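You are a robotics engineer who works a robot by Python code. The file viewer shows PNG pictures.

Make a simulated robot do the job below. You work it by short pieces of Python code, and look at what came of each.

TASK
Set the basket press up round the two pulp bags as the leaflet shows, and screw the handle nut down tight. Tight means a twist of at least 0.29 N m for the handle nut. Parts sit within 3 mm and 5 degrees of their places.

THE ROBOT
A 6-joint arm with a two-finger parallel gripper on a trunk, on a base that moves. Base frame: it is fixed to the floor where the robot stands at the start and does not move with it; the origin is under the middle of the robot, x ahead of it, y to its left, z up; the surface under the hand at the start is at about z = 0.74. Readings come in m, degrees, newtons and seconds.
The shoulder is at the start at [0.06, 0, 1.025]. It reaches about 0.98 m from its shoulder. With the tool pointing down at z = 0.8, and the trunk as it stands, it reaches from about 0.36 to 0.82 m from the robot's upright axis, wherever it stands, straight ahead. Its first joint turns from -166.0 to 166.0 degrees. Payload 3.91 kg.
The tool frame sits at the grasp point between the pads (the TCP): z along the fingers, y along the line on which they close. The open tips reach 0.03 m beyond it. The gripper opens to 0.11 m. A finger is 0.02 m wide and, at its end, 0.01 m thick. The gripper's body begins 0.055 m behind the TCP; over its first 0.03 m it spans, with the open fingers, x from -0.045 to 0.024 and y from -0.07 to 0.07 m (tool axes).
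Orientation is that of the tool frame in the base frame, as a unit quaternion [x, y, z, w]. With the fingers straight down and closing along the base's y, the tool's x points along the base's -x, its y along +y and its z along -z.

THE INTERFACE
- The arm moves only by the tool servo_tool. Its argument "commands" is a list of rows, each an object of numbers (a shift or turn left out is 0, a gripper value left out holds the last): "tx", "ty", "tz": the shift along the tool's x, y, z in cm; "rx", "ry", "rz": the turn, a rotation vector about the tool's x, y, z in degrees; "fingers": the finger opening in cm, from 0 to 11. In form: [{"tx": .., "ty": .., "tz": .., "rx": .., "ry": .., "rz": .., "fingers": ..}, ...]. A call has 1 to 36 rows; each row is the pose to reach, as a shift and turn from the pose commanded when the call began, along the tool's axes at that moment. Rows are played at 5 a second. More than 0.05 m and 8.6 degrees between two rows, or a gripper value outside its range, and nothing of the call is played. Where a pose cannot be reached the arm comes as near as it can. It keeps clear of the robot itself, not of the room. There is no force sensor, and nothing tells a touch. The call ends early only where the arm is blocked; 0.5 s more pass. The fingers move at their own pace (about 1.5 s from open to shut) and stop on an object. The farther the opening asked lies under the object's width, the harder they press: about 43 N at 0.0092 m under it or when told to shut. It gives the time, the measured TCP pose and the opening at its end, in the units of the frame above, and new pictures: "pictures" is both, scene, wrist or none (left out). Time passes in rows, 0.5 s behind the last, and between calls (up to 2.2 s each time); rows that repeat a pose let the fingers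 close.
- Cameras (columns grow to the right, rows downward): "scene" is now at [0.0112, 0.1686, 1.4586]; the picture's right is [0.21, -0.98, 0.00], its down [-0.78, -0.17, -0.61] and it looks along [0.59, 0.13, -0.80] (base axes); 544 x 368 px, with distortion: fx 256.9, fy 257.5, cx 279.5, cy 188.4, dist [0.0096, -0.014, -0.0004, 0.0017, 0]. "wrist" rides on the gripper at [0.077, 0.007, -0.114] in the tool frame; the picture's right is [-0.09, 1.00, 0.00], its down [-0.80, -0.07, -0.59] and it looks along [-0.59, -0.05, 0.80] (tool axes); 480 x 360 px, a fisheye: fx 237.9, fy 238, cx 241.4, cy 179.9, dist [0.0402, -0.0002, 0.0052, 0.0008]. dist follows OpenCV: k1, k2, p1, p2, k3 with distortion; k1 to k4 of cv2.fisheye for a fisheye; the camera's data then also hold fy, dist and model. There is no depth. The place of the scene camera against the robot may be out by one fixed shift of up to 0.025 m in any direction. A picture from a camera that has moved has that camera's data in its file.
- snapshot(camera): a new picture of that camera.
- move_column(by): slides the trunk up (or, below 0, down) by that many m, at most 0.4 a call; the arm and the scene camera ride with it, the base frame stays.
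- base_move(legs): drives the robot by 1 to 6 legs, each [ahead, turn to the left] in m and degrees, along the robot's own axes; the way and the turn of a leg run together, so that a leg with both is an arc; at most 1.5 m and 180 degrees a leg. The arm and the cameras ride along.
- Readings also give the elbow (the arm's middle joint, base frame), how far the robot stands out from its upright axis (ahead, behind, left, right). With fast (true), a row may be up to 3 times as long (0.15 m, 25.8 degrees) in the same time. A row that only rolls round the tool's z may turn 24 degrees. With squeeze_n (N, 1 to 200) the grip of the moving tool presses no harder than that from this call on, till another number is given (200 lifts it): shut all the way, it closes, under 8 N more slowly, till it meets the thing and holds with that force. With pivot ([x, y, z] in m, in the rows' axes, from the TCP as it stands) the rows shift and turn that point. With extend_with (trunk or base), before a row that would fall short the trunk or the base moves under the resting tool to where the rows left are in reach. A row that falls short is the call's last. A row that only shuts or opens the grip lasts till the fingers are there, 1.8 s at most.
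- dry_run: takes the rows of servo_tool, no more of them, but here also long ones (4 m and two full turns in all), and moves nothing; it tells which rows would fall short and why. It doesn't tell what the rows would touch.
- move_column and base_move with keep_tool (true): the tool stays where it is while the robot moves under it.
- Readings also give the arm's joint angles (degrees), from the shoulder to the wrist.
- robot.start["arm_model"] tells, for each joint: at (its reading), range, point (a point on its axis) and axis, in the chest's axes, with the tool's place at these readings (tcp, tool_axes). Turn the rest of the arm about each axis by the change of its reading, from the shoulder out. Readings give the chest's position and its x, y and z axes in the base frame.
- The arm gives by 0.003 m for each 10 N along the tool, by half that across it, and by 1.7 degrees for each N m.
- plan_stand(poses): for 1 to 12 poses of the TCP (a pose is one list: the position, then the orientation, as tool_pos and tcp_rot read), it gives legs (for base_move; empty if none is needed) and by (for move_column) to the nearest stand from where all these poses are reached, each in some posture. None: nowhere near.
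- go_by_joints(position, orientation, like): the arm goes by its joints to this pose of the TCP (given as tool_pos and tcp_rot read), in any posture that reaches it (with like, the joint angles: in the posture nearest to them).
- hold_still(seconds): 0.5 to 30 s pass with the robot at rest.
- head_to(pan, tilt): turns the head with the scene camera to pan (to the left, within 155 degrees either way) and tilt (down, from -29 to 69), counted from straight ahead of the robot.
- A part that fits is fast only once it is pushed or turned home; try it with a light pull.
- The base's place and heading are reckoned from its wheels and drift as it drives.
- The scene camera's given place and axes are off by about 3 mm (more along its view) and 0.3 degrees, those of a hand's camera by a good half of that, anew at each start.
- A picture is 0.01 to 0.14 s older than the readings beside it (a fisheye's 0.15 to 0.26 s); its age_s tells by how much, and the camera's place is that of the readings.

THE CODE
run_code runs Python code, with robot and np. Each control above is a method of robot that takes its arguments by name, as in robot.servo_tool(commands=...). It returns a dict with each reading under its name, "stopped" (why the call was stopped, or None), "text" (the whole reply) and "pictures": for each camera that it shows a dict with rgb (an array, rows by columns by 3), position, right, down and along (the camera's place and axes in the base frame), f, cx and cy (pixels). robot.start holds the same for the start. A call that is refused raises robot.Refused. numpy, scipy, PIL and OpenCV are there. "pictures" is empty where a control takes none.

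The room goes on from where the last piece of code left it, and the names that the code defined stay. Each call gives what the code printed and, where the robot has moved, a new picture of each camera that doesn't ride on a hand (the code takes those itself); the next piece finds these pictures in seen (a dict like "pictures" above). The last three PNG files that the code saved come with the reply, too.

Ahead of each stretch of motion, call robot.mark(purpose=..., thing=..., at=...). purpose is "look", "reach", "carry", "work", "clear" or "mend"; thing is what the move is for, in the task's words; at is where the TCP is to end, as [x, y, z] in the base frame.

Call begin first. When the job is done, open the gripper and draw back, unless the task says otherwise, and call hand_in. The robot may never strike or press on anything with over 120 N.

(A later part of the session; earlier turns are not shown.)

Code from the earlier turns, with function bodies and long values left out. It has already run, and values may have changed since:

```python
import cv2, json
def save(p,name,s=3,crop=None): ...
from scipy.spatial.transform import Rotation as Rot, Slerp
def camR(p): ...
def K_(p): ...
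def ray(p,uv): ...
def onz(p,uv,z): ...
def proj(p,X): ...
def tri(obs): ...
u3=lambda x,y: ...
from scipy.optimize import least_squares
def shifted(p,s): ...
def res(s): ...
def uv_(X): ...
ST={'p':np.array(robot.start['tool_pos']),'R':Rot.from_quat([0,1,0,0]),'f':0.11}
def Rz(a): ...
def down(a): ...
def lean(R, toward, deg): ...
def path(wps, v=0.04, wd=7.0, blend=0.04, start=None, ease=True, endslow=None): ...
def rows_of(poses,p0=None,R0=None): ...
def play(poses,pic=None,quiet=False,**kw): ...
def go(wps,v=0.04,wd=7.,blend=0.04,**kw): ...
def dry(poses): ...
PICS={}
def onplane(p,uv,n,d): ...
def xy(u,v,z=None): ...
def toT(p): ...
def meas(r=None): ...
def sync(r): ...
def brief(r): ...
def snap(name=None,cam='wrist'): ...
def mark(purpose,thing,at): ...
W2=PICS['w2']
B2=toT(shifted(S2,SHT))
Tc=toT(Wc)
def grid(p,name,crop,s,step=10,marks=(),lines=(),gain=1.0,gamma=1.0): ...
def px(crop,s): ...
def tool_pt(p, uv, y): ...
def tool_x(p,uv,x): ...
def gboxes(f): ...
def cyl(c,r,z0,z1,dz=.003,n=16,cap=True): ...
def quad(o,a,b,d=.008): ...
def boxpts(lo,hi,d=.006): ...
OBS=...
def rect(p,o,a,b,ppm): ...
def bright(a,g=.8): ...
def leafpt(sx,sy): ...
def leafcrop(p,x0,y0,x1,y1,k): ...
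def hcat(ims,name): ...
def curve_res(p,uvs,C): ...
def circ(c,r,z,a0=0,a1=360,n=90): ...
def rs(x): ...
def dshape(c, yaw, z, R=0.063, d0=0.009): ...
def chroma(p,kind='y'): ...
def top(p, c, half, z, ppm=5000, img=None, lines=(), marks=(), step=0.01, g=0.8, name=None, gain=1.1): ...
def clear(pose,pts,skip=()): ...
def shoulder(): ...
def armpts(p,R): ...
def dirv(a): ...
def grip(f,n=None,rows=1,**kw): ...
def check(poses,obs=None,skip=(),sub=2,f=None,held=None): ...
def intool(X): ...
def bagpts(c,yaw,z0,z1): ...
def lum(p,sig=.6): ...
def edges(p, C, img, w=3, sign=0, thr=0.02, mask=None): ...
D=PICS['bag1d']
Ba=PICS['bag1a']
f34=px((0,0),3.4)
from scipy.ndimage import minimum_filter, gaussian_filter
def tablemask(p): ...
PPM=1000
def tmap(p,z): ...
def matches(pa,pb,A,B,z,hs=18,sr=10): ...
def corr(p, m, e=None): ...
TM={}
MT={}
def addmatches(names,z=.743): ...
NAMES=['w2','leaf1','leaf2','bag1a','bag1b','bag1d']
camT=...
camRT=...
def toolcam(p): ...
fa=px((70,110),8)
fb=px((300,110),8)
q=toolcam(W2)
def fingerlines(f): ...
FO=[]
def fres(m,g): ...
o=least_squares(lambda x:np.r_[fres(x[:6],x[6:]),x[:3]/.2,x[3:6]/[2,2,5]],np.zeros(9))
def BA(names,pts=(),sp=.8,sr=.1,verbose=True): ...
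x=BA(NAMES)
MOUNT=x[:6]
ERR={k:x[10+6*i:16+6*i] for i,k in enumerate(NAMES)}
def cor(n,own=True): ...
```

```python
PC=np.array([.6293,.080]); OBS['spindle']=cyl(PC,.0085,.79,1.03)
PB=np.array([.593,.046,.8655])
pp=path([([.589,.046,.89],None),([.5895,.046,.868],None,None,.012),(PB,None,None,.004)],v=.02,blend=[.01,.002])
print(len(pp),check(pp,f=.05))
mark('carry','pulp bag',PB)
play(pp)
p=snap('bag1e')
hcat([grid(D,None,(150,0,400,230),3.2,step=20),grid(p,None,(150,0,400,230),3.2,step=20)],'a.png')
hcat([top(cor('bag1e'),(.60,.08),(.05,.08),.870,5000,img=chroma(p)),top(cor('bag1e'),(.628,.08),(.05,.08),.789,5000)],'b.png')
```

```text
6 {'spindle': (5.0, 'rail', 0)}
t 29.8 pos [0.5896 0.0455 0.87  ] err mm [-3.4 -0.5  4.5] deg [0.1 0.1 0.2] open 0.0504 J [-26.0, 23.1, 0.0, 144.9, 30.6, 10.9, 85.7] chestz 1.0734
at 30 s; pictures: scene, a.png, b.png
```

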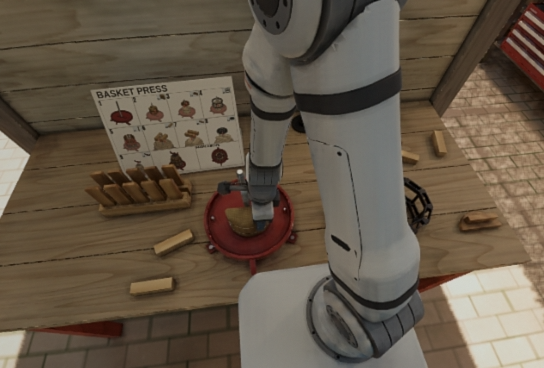

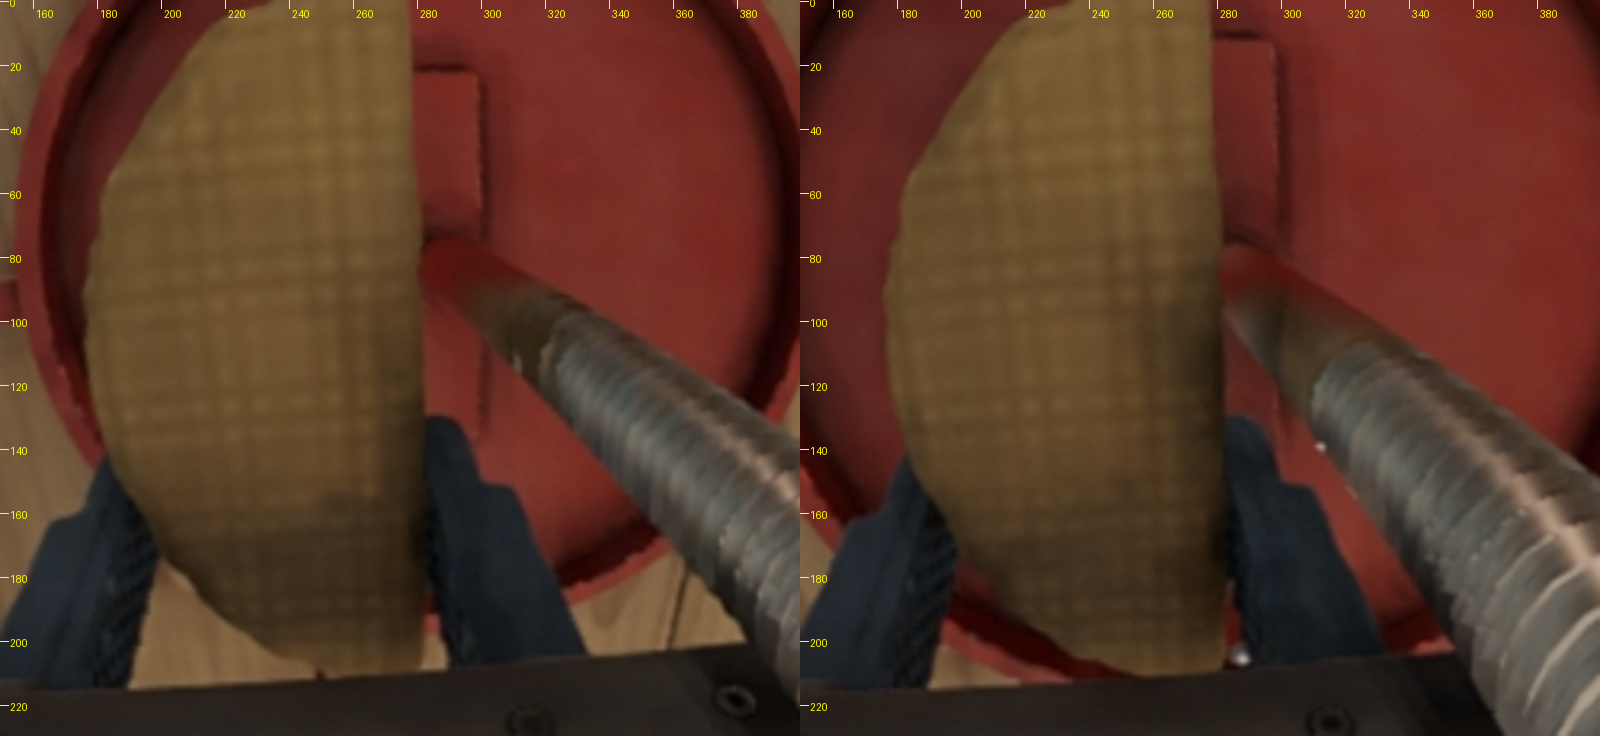

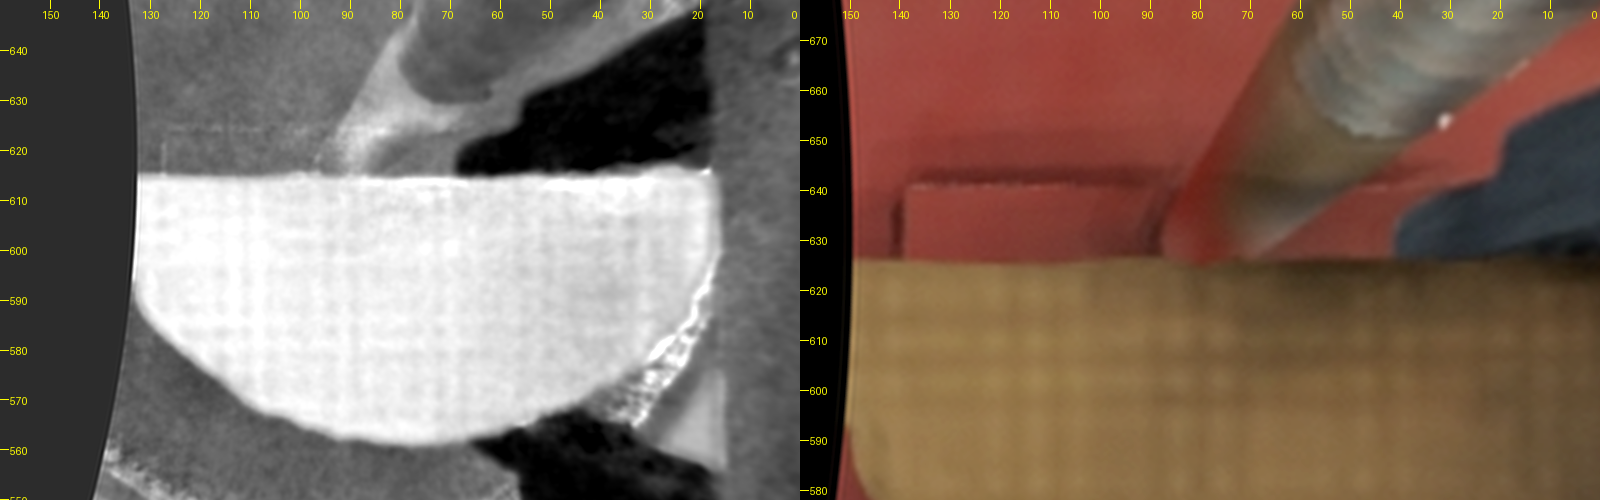

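```python
PB=np.array([.5935,.046,.871])
mark('carry','pulp bag',PB)
play([(np.array([.591,.046,.871]),ST['R'],0),(PB,ST['R'],0),(PB,ST['R'],0)])
p=snap('bag1f')
hcat([top(cor('bag1f'),(.60,.08),(.05,.08),.873,5000,img=chroma(p)),top(cor('bag1f'),(.628,.08),(.05,.08),.789,5000)],'b.png')
```

```text
t 30.6 pos [0.5936 0.046  0.8698] err mm [ 0.1  0.  -1.2] deg [-0.   0.1  0.1] open 0.0504 J [-26.0, 22.8, 0.0, 144.6, 28.8, 11.2, 87.6] chestz 1.0736
at 31 s; pictures: scene, b.png
```

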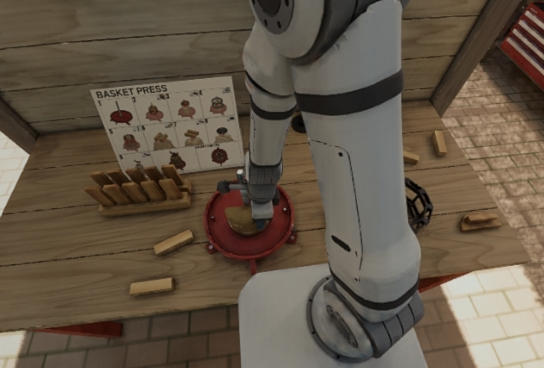

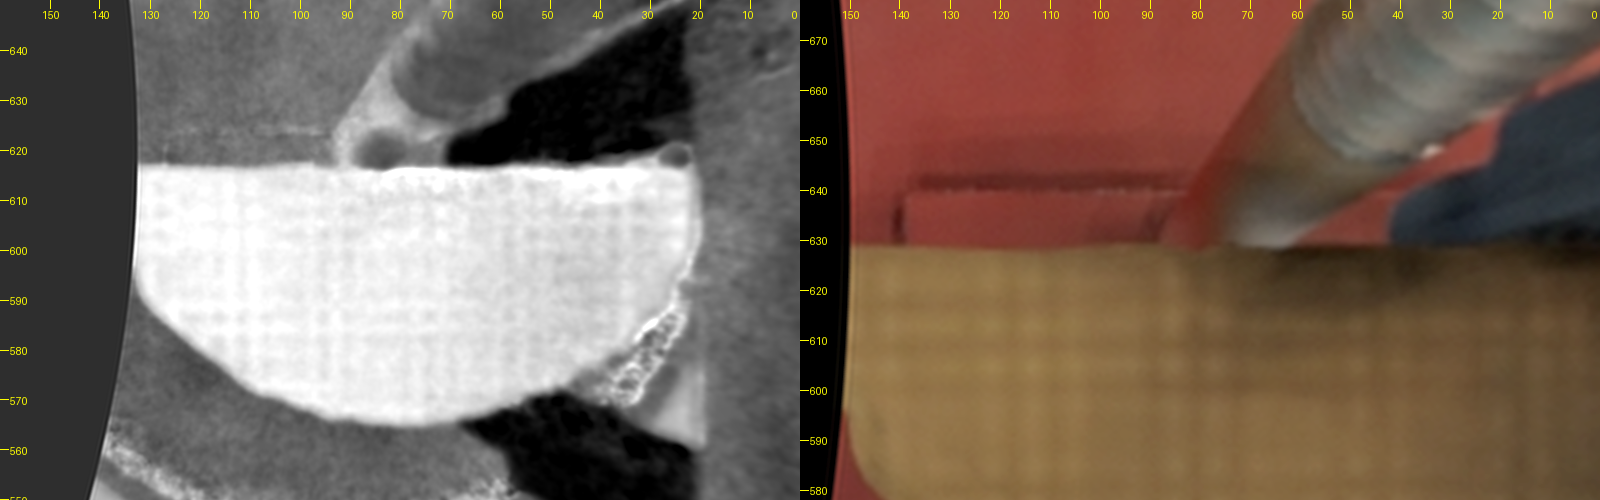

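```python
print('scene check pins',onz(B2,[u3(855,628),u3(638,653)],.797),onz(cor('w2'),[px((215,70),7)(525,192),px((215,70),7)(511,817)],.797))
print('washer',onz(B2,u3(907,372),.745),'seam',onz(B2,[u3(900,545)],.74))
f7=px((270,0),7)
print('bag2 bottom',onz(B2,[f7(497,888),f7(705,877)],.74),'top',onz(B2,[f7(530,757),f7(747,750),f7(635,697)],.832))
OBS['bag1']=bagpts((PC[0]-.0115,PC[1]),180,.782,.876)
RB2=lean(down(270),90,6)
P=np.array([1.040,-.337,.93])
pp=path([(PB+[0,0,.055],None,.062),([.62,-.06,.99],Rz(20)*ST['R'],.07),([.85,-.27,.99],down(205),.078),(P,RB2,.078)],blend=[.015,.08,.1],v=.045,wd=8,start=(ST['p'],ST['R'],.062))
print(len(pp),dry(pp),check(pp,f=.07,obs=['spindle','wall','leaflet']))
```

```text
scene check pins [[ 0.6315 -0.0238  0.797 ]
 [ 0.6312  0.1957  0.797 ]] [[ 0.6286 -0.0264  0.797 ]
 [ 0.6278  0.1894  0.797 ]]
washer [ 1.0364 -0.1522  0.745 ] seam [ 0.7624 -0.0964  0.74  ]
bag2 bottom [[ 1.0062 -0.3065  0.74  ]
 [ 0.9992 -0.429   0.74  ]] top [[ 1.0105 -0.3067  0.832 ]
 [ 1.0007 -0.4244  0.832 ]
 [ 1.0503 -0.3769  0.832 ]]
26 every row is in reach {'spindle': (7.0, 'rail', 0), 'wall': (20.0, 'rail', 25)}
at 31 s; pictures: scene
```

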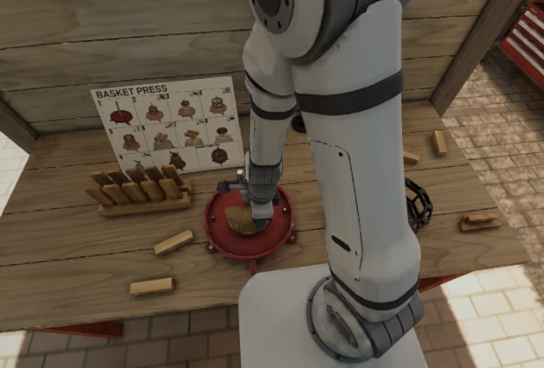

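```python
mark('clear','pulp bag',PB+[0,0,.055])
grip(.061)
p=snap('bag1g')
RB2=lean(down(266),86,6)
P=np.array([1.030,-.337,.93])
pp=path([(PB+[0,0,.06],None,.061,.03),([.62,-.06,.995],Rz(20)*ST['R'],.07),([.85,-.27,.99],down(205),.078),(P,RB2,.078)],blend=[.015,.08,.1],v=.045,wd=8)
print(len(pp),dry(pp),check(pp,obs=['spindle','wall']))
mark('reach','second pulp bag',[1.03,-.337,.828])
play(pp)
p=snap('bag2a'); s=snap('s_bag1','scene')
hcat([top(cor('bag1g'),(.60,.08),(.05,.08),.873,5000,img=chroma(PICS['bag1g'])),top(cor('bag2a'),(1.03,-.371),(.05,.08),.832,5000,img=chroma(p))],'a.png')
grid(p,'w.png',(0,0,480,230),3.4,step=20,gamma=.8)
grid(s,'b.png',(195,160,305,270),7,gamma=.8)
```

```text
t 31.4 pos [0.5946 0.0451 0.8714] err mm [ 1.1 -0.9  0.4] deg [ 0.1 -0.1  0.2] open 0.0615 J [-26.0, 22.8, 0.0, 144.6, 28.4, 11.3, 87.9] chestz 1.0737  
26 every row is in reach {'spindle': (7.0, 'rail', 1), 'wall': (28.2, 'rail', 25)}
t 37.1 pos [ 1.0282 -0.337   0.9317] err mm [-1.8  0.   1.7] deg [ 0.1  0.1 -0. ] open 0.078 J [16.6, 64.3, 0.0, 43.7, -6.1, 71.1, -100.0] chestz 1.0736
at 37 s; pictures: scene, a.png, w.png, b.png
```

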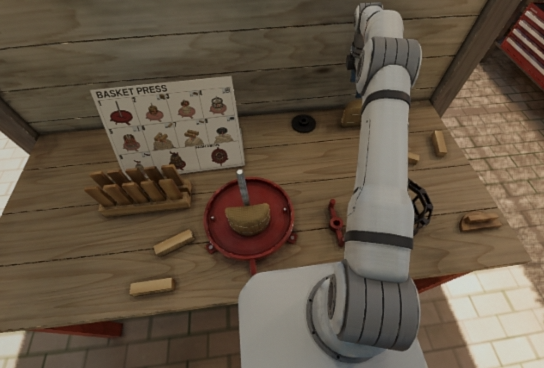

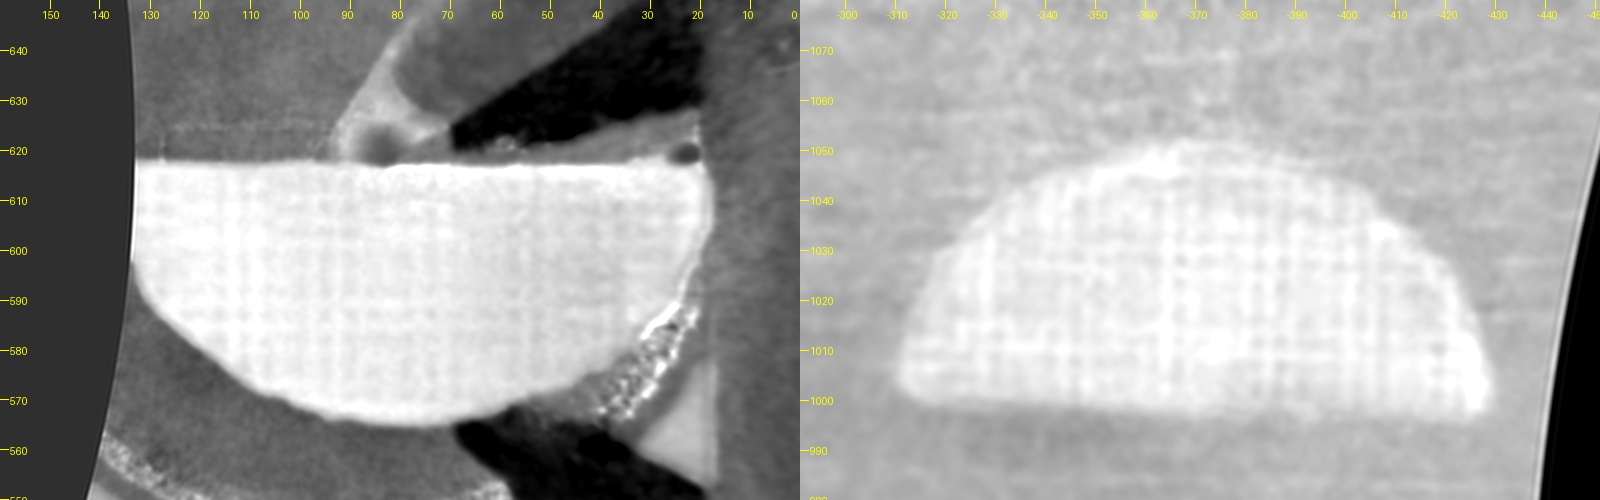

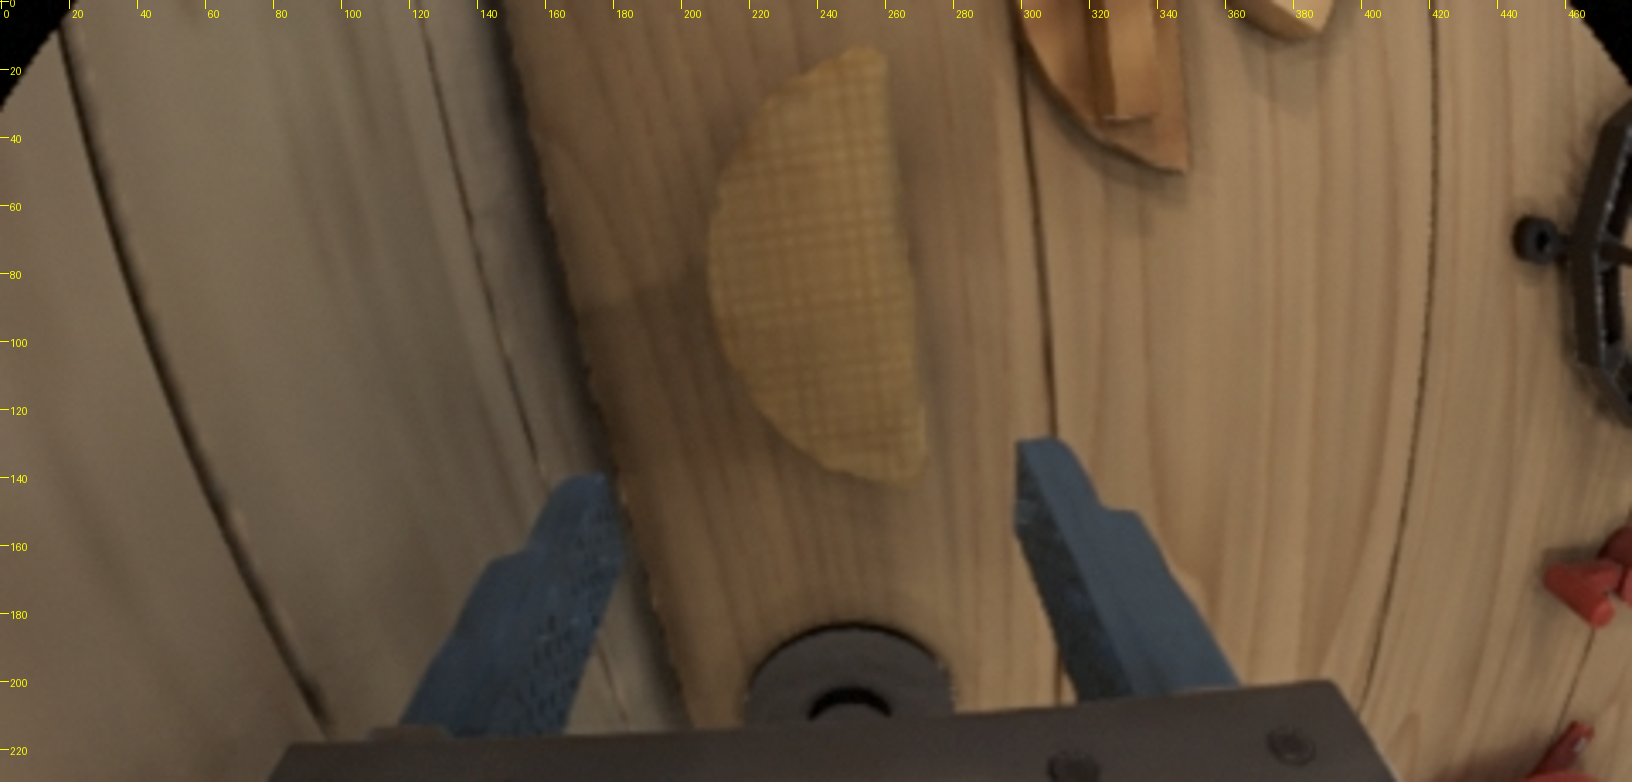

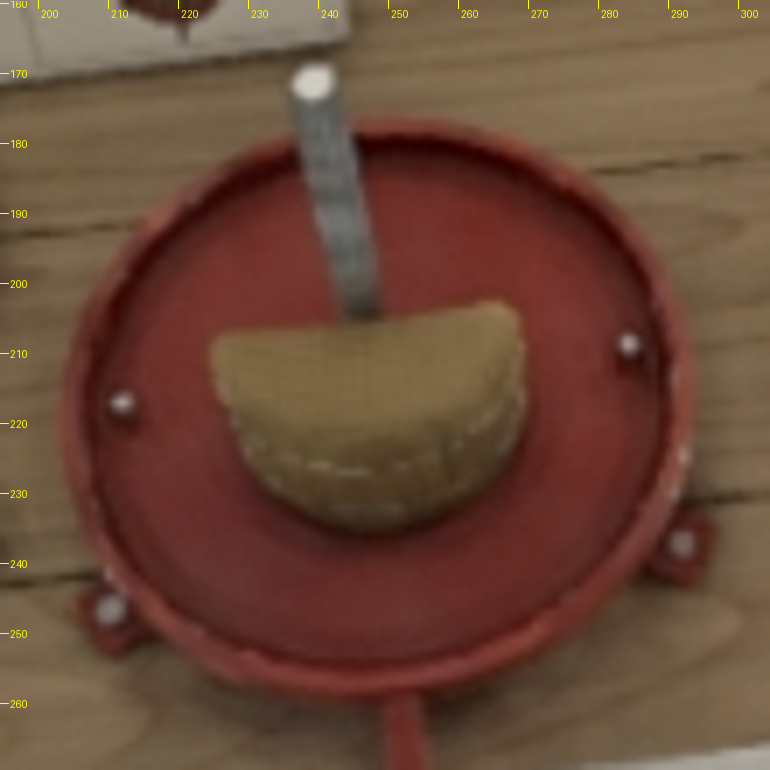

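```python
RB2=lean(down(268.1),88.1,6)
G=np.array([.9977,-.370,.828])+.0265*dirv(-1.9)+.034*dirv(88.1)
mark('reach','second pulp bag',G)
go([(G+[0,0,.05],RB2,.076),(G,RB2,.074,.02)],v=.03,blend=.02)
grip(0.0,30,rows=1)
q=snap('bag2c')
top(cor('bag2c'),(1.03,-.371),(.05,.08),.832,5000,img=chroma(q),name='a.png')
HB=intool(bagpts((.9977,-.370),-1.9,.74,.836))
RP=Rz(1.9)*RB2
H=np.array([PC[0]+.047,PC[1]+.034,.915])
OBS['washer']=cyl((1.035,-.16),.05,.74,.775,.01)
pp=path([(G+[-.005,0,.11],None),([.80,-.03,.95],RP),(H+[.045,0,.02],RP),(H,RP,None,.025)],blend=[.06,.08,.03],v=.045)
print(len(pp),dry(pp),check(pp,f=.05,held=HB))
```

```text
t 39.0 pos [ 1.0268 -0.3356  0.8301] err mm [1.5 1.3 2.1] deg [ 0.1  0.  -0. ] open 0.0737 J [16.6, 70.8, 0.0, 46.4, -6.5, 61.5, -100.9] chestz 1.0736  
t 40.6 pos [ 1.0264 -0.3354  0.8297] err mm [1.1 1.5 1.7] deg [ 0.3  0.1 -0.2] open 0.0487 J [16.6, 70.8, 0.0, 46.5, -6.5, 61.6, -100.7] chestz 1.0736  
18 every row is in reach {'spindle': (7.4, 'rail', 16), 'held/spindle': (12.0, 17), 'wall': (34.1, 'rail', 0), 'held/tray': (36.2, 15), 'bag1': (25.0, 'tip+', 17), 'held/bag1': (32.1, 17)}
at 41 s; pictures: scene, a.png
```

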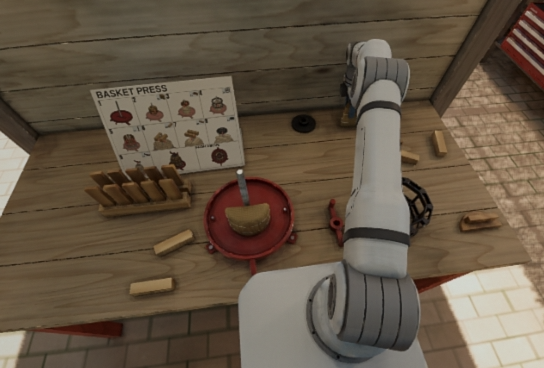

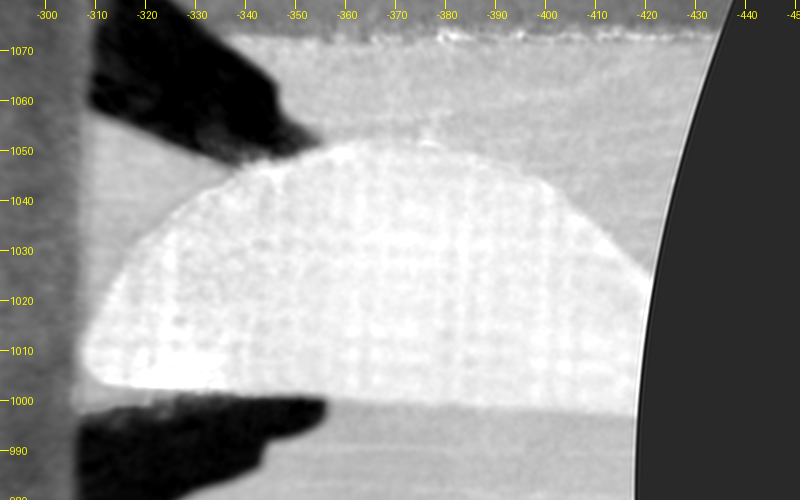

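```python
RP=Rz(3.3)*RB2
H=np.array([PC[0]+.046,PC[1]+.035,.90])
pp=path([(G+[-.005,0,.11],None),([.80,-.03,.95],RP),(H+[.045,0,.035],RP),(H+[.005,0,.02],RP,None,.025),(H,RP,None,.02)],blend=[.06,.08,.03,.01],v=.045)
print(len(pp),dry(pp),check(pp,f=.05,held=HB))
mark('carry','second pulp bag',[PC[0]+.036,PC[1]+.035,.871])
play(pp)
p=snap('bag2d')
hcat([top(cor('bag2d'),(.665,.08),(.05,.08),.903,5000,img=chroma(p)),top(cor('bag2d'),(.61,.08),(.05,.08),.873,5000,img=chroma(p))],'a.png')
grid(p,'w.png',(0,0,480,230),3.4,step=20,gamma=.8)
```

```text
19 every row is in reach {'spindle': (7.0, 'rail', 16), 'held/spindle': (11.8, 18), 'wall': (34.1, 'rail', 0), 'held/tray': (36.7, 15), 'bag1': (22.4, 'tip+', 18), 'held/bag1': (30.4, 18)}
t 44.9 pos [0.674  0.1162 0.8998] err mm [-1.3  1.2 -0.2] deg [ 0.2 -0.1 -0. ] open 0.0487 J [-34.5, 27.9, 0.0, 123.1, -9.1, 32.5, -48.4] chestz 1.0736
at 45 s; pictures: scene, a.png, w.png
```

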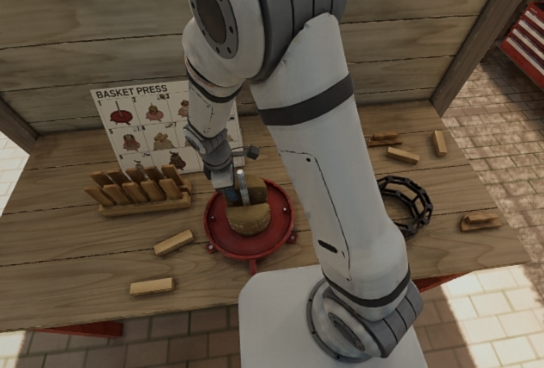

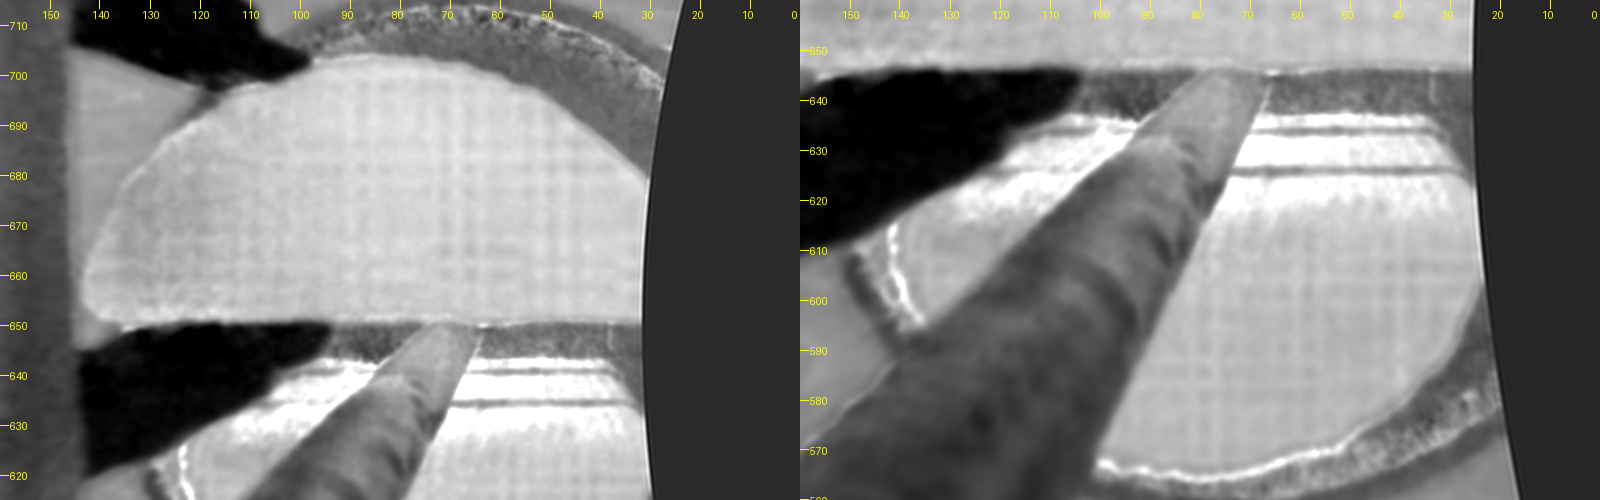

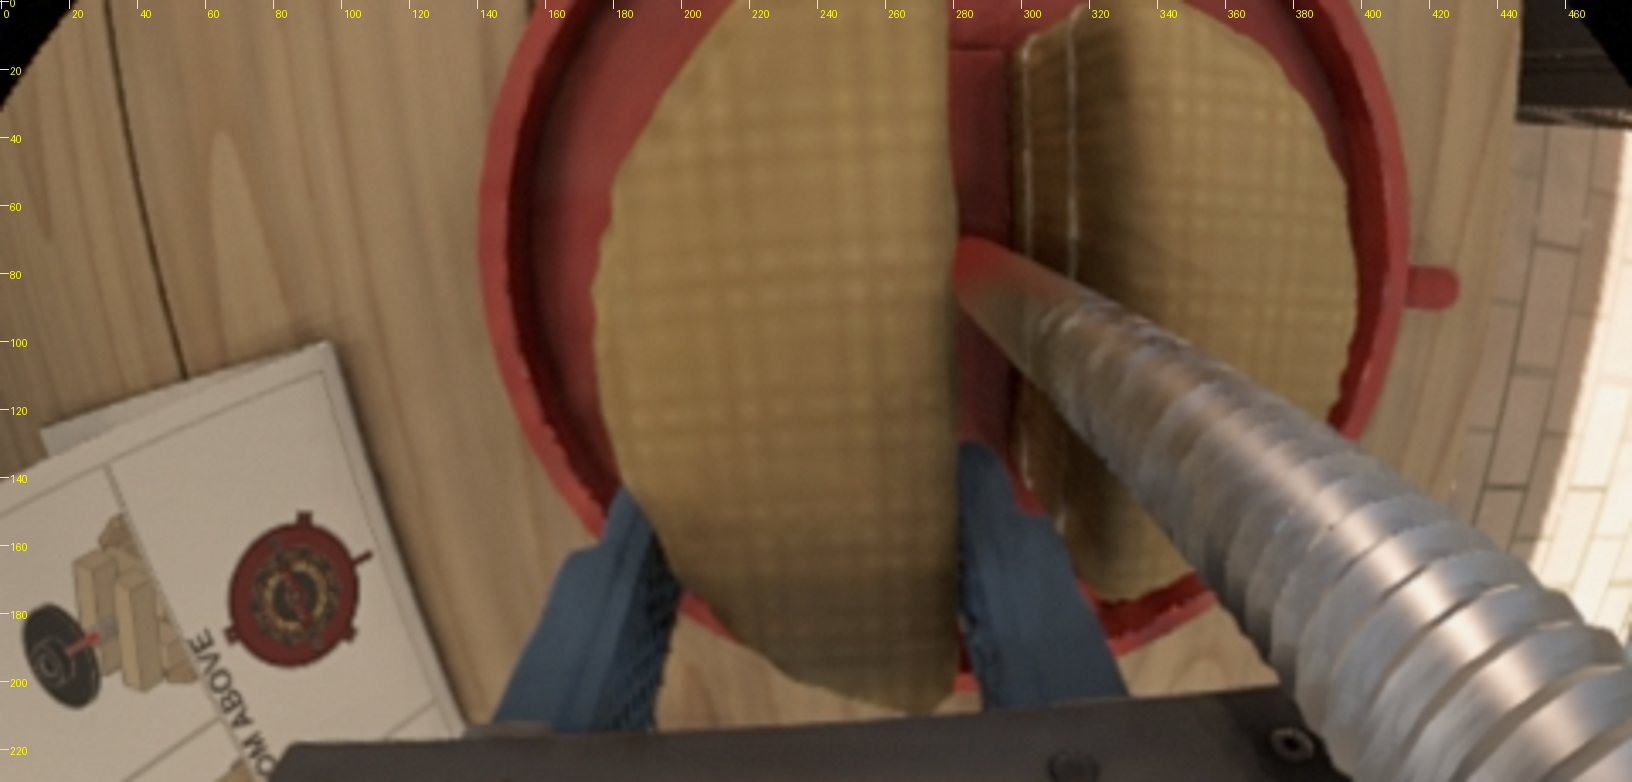

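```python
def redness(p):
    a=cv2.GaussianBlur(p['rgb'].astype(np.float32),(0,0),.6)+3
    return (a[...,0]-a[...,1])/a.sum(2)
def rimpts(p,c=PC,R=.138,z=.798):
    img=redness(p); C=circ(c,R,z,0,360,240); E=edges(p,C,img,w=4,thr=.02,mask=lambda a:a[1]<200)
    # keep only edges with bench colour outside and red inside
    out=[]; cc=proj(p,np.r_[c,z]); tm=tablemask(p)
    for e in E:
        X=onz(p,e,z); d=X[:2]-c; d/=np.linalg.norm(d); qo=proj(p,X+np.r_[d*.005,0]); qi=proj(p,X-np.r_[d*.004,0])
        if min(qo.min(),qi.min())<1 or max(qo[0],qi[0])>478: continue
        if tm[int(round(qo[1])),int(round(qo[0]))] and img[int(round(qi[1])),int(round(qi[0]))]>.22 and np.hypot(*(p['position'][:2]-c))<R-.005 or False: out.append(e)
    return np.array(out)
def rimfit(p,z=.798,R=None):
    E=rimpts(p); X=onz(p,E,z)[:,:2]
    o=least_squares(lambda x:(np.linalg.norm(X-x[:2],axis=1)-(R or x[2]))*1000,[*PC,.138],loss='soft_l1',f_scale=.5,x_scale=.001)
    return o.x,len(E),o.fun.std()
for n in ('bag1d','bag1e','bag1f','bag2d'):
    try: print(n,rimfit(cor(n)))
    except Exception as e: print(n,e)
hcat([top(cor('bag2d'),(.628,.083),.16,.798,2500,step=.02,lines=[circ(PC,.138,.798)]),top(cor('bag2d'),(.628,.08),(.05,.08),.789,5000)],'a.png')
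d=ray(cor('bag2d'),[f34(*q) for q in [(1000,245),(1150,325),(1300,415),(1500,555),(1000,345),(1120,470),(1250,610),(1330,735)]]); print(np.degrees(np.arctan2(d[:,1],d[:,0])),cor('bag2d')['position'])
```

```text
bag1d (array([0.6292, 0.0793, 0.1353]), 95, np.float64(0.1644028991118344))
bag1e (array([0.6301, 0.0794, 0.1361]), 79, np.float64(0.11040488707009694))
bag1f (array([0.6289, 0.0799, 0.1346]), 77, np.float64(0.09711129915271832))
bag2d (array([0.6307, 0.0816, 0.1354]), 90, np.float64(0.24413961408117932))
[155.2109 154.2216 154.048  153.9914 132.203  133.3091 134.4793 133.3576] [0.667  0.0549 1.0172]
at 45 s; pictures: a.png
```

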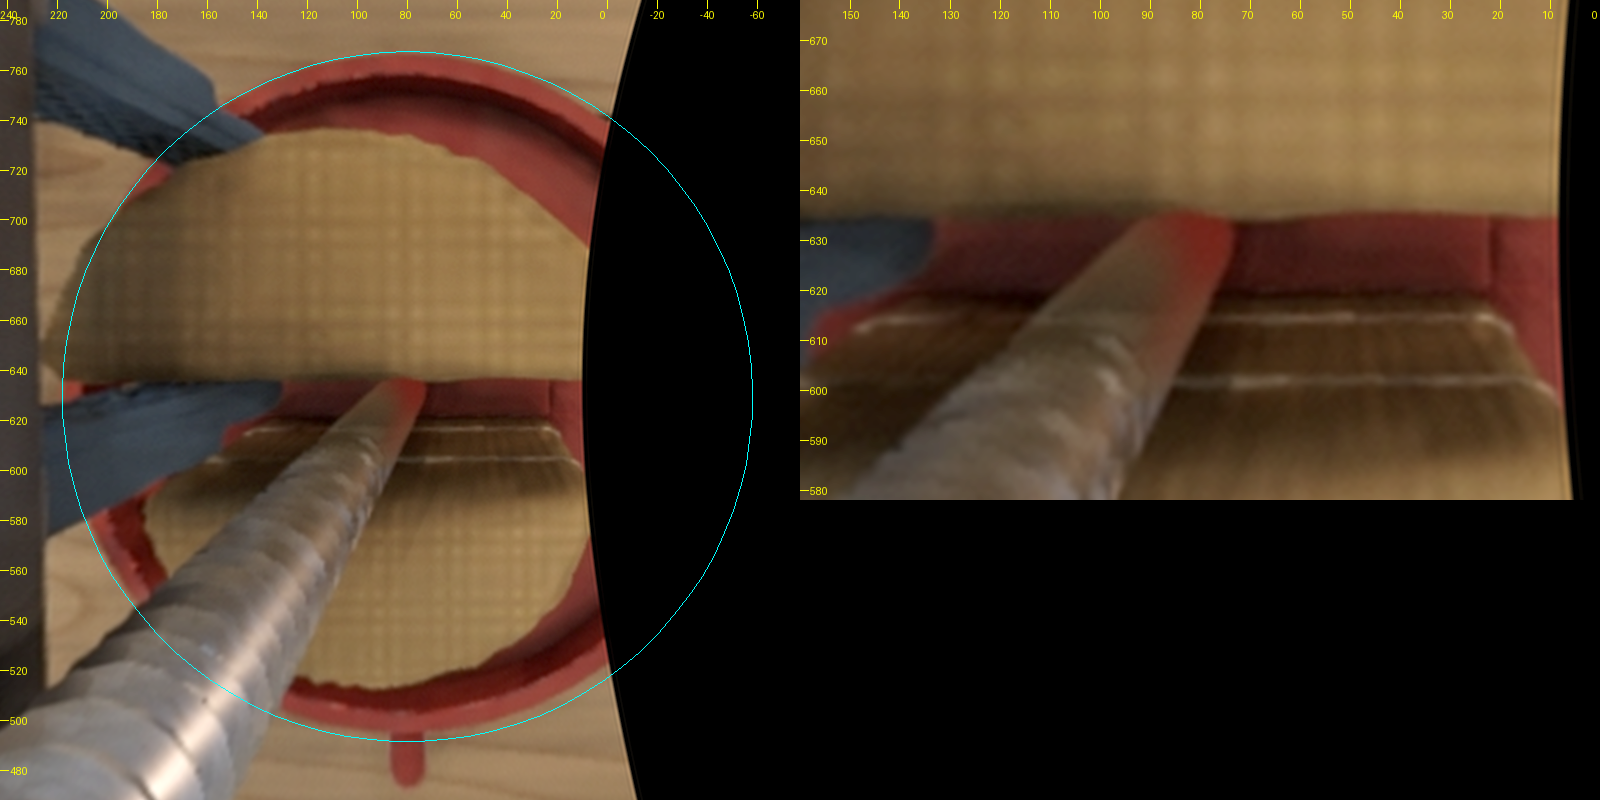

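```python
PC=np.array([.630,.0805]); OBS['spindle']=cyl(PC,.0085,.79,1.03)
PB=np.array([H[0]-.008,H[1]-.0012,.870])
pp=path([(PB+[.003,0,.012],None),(PB+[.0025,0,.003],None,None,.008),(PB+[0,0,.002],None,None,.004),(PB,None,None,.004)],v=.015,blend=[.004,.001,.001])
print(len(pp),check(pp,f=.05))
play(pp)
p=snap('bag2e'); print(rimfit(cor('bag2e')))
top(cor('bag2e'),(.65,.08),(.06,.08),.873,5000,img=chroma(p),name='a.png',lines=[circ(PC,.0645,.873)])
```

```text
5 {'spindle': (5.7, 'rail', 2), 'bag1': (9.3, 'fin+', 4)}
t 46.3 pos [0.6671 0.1151 0.8703] err mm [-0.2  1.3  0.3] deg [-0. -0.  0.] open 0.0487 J [-34.9, 31.3, 0.0, 124.1, -10.5, 28.4, -46.4] chestz 1.0736  
(array([0.6302, 0.0804, 0.1352]), 74, np.float64(0.1598119747782391))
at 46 s; pictures: scene, a.png
```

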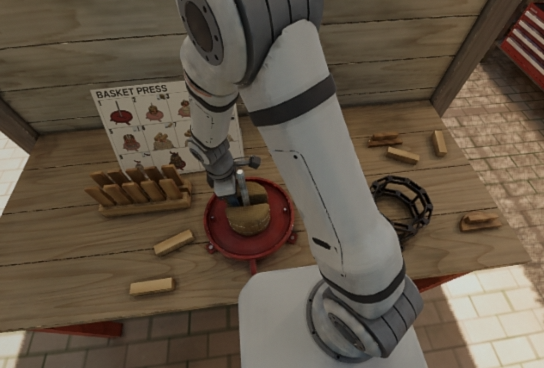

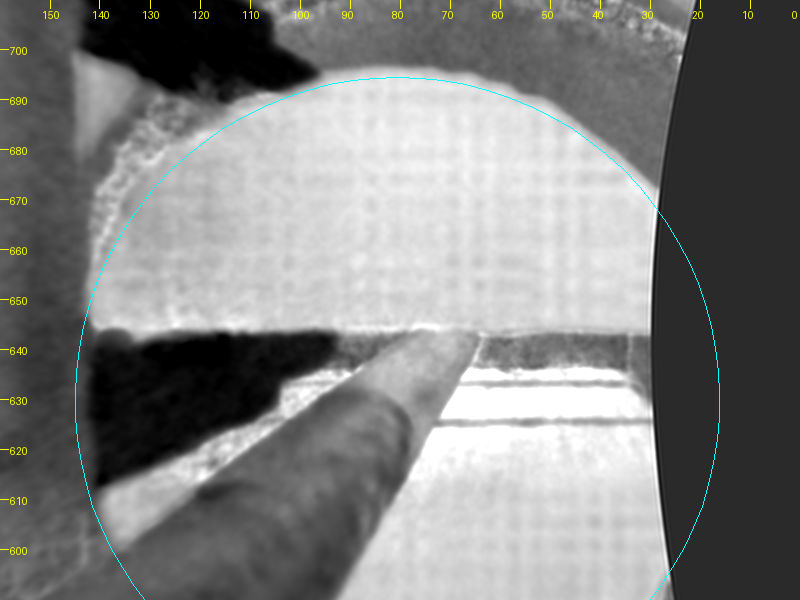

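```python
PB=PB+[-.0015,-.0003,.0006]
mark('work','second pulp bag',PB)
play([(PB,ST['R'],0)])
p=snap('bag2f'); print(rimfit(cor('bag2f')))
top(cor('bag2f'),(.65,.08),(.06,.08),.873,5000,img=chroma(p),name='a.png',lines=[circ(PC,.0645,.873)])
s=snap('s_bag2','scene')
grid(s,'b.png',(345,115,515,265),7,gamma=.8)
hcat([top(cor('bag2a'),(.91,-.44),(.06,.08),.752,5000),top(corr(Tc,MOUNT),(.89,-.46),(.08,.10),.752,4000)],'c.png')
```

```text
t 46.8 pos [0.6663 0.1147 0.8715] err mm [0.5 1.2 0.9] deg [-0.  -0.  -0.1] open 0.0487 J [-35.0, 31.1, 0.0, 124.5, -10.6, 28.3, -46.2] chestz 1.0736  
(array([0.6291, 0.0809, 0.1359]), 80, np.float64(0.152143135123242))
at 47 s; pictures: scene, a.png, b.png, c.png
```

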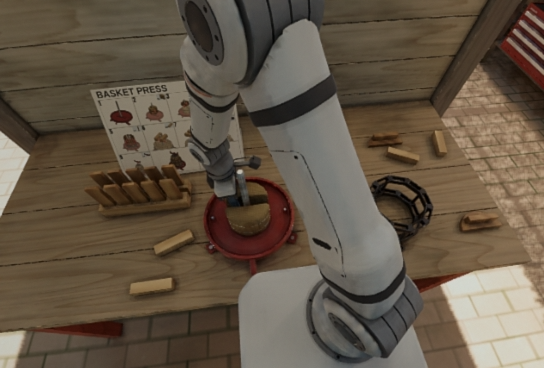

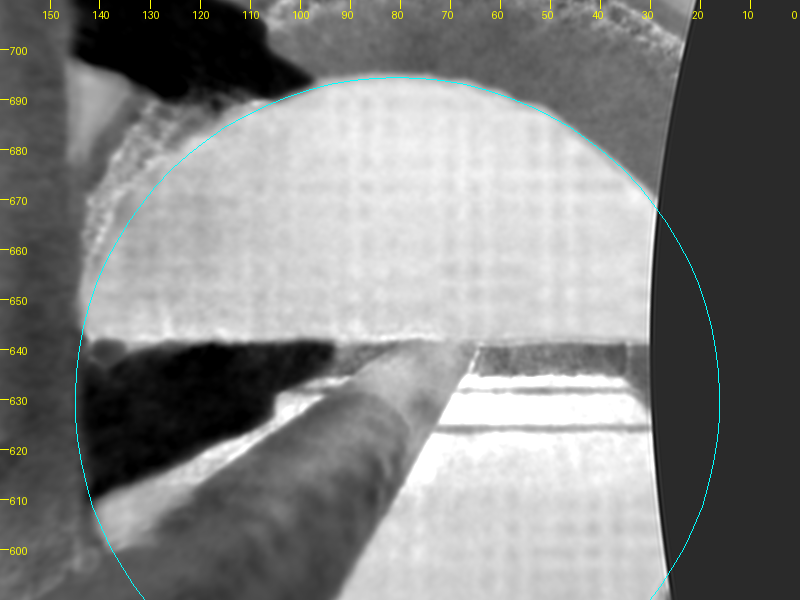

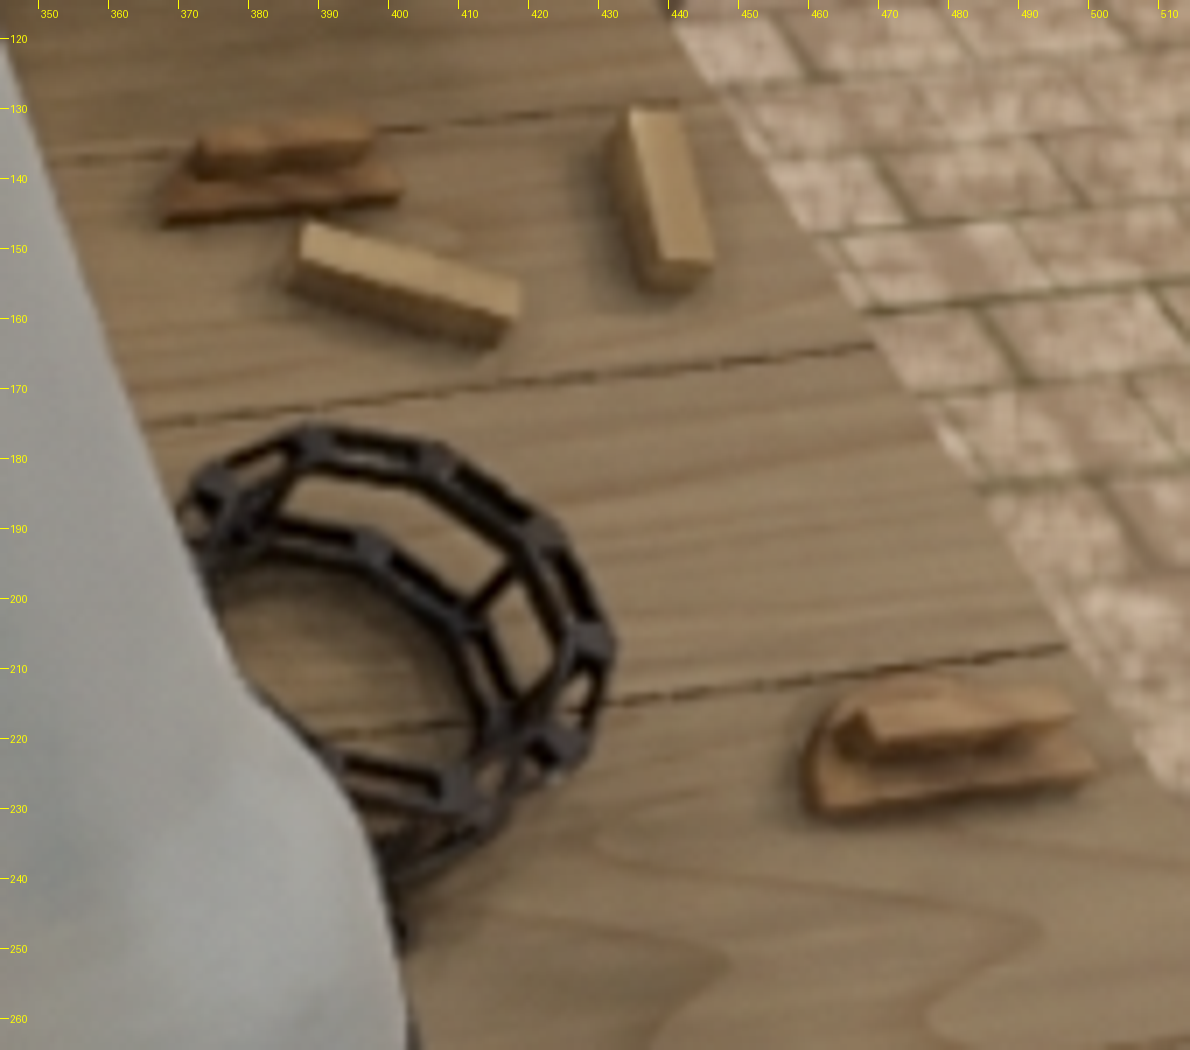

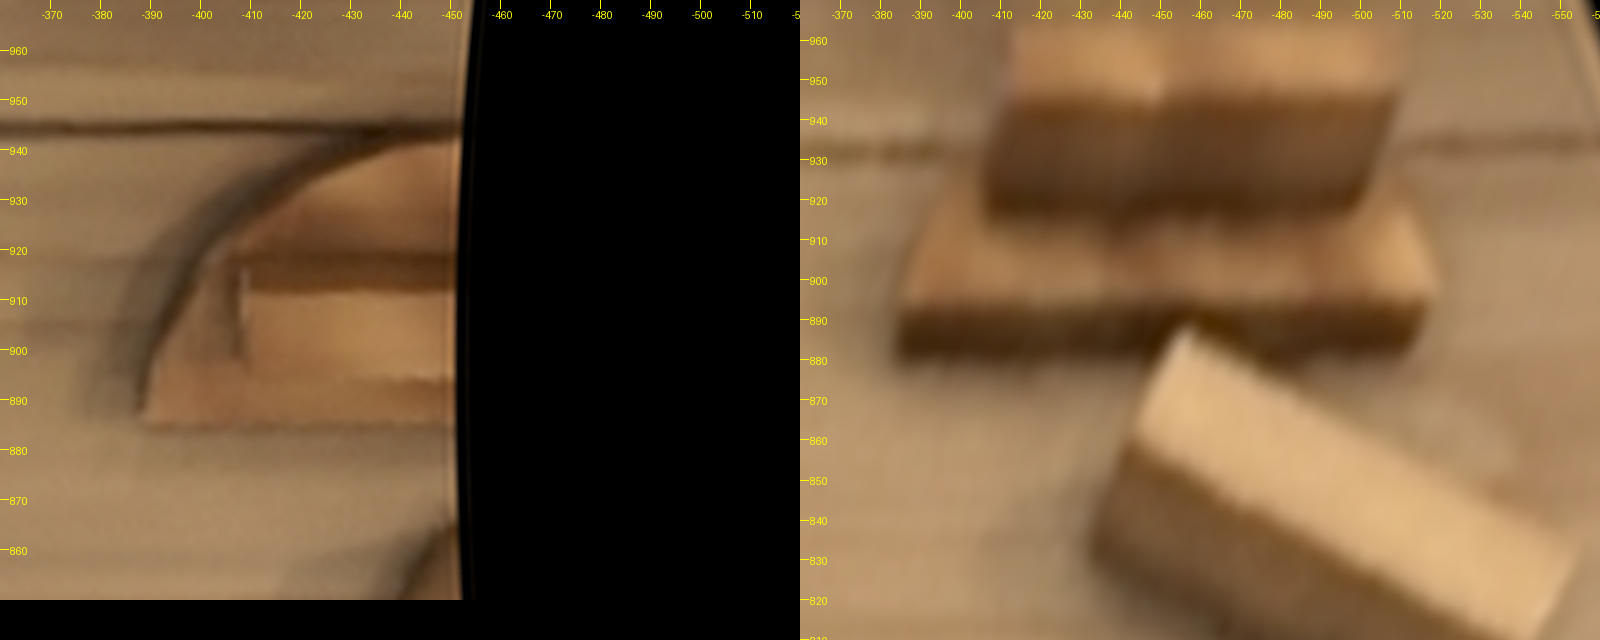

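```python
OBS['bag2']=bagpts((PC[0]+.012,PC[1]),0,.782,.876)
mark('clear','second pulp bag',PB+[0,0,.06])
grip(.057)
RH=lean(down(270),90,8)
P=np.array([.912,-.418,.865])
pp=path([(PB+[0,.001,.06],None,.057,.03),([.76,.09,.95],None,.055),([.88,-.30,.93],RH,.042),(P,RH,.04)],blend=[.012,.06,.08],v=.045,wd=8)
print(len(pp),dry(pp),check(pp,obs=['spindle','wall','leaflet','bag1','bag2']))
mark('reach','half board',[.912,-.418,.783])
play(pp)
p=snap('h1a')
grid(p,'w.png',(0,0,480,230),3.4,step=20,gamma=.8)
hcat([top(cor('h1a'),(.915,-.452),(.05,.08),.749,5000),top(cor('h1a'),(.915,-.452),(.05,.08),.77,5000)],'a.png')
```

```text
t 47.8 pos [0.6667 0.115  0.8715] err mm [0.9 1.5 0.9] deg [-0. -0.  0.] open 0.057 J [-35.0, 31.1, 0.0, 124.3, -10.5, 28.4, -46.3] chestz 1.0736  
18 every row is in reach {'spindle': (3.1, 'rail', 2), 'bag1': (4.3, 'fin+', 0), 'bag2': (2.5, 'tip-', 0)}
t 52.0 pos [ 0.91   -0.4166  0.8657] err mm [-2.   1.4  0.7] deg [ 0.   0.1 -0.1] open 0.0409 J [25.7, 54.1, 0.0, 75.9, -9.8, 47.2, -108.6] chestz 1.0736
at 52 s; pictures: scene, w.png, a.png
```

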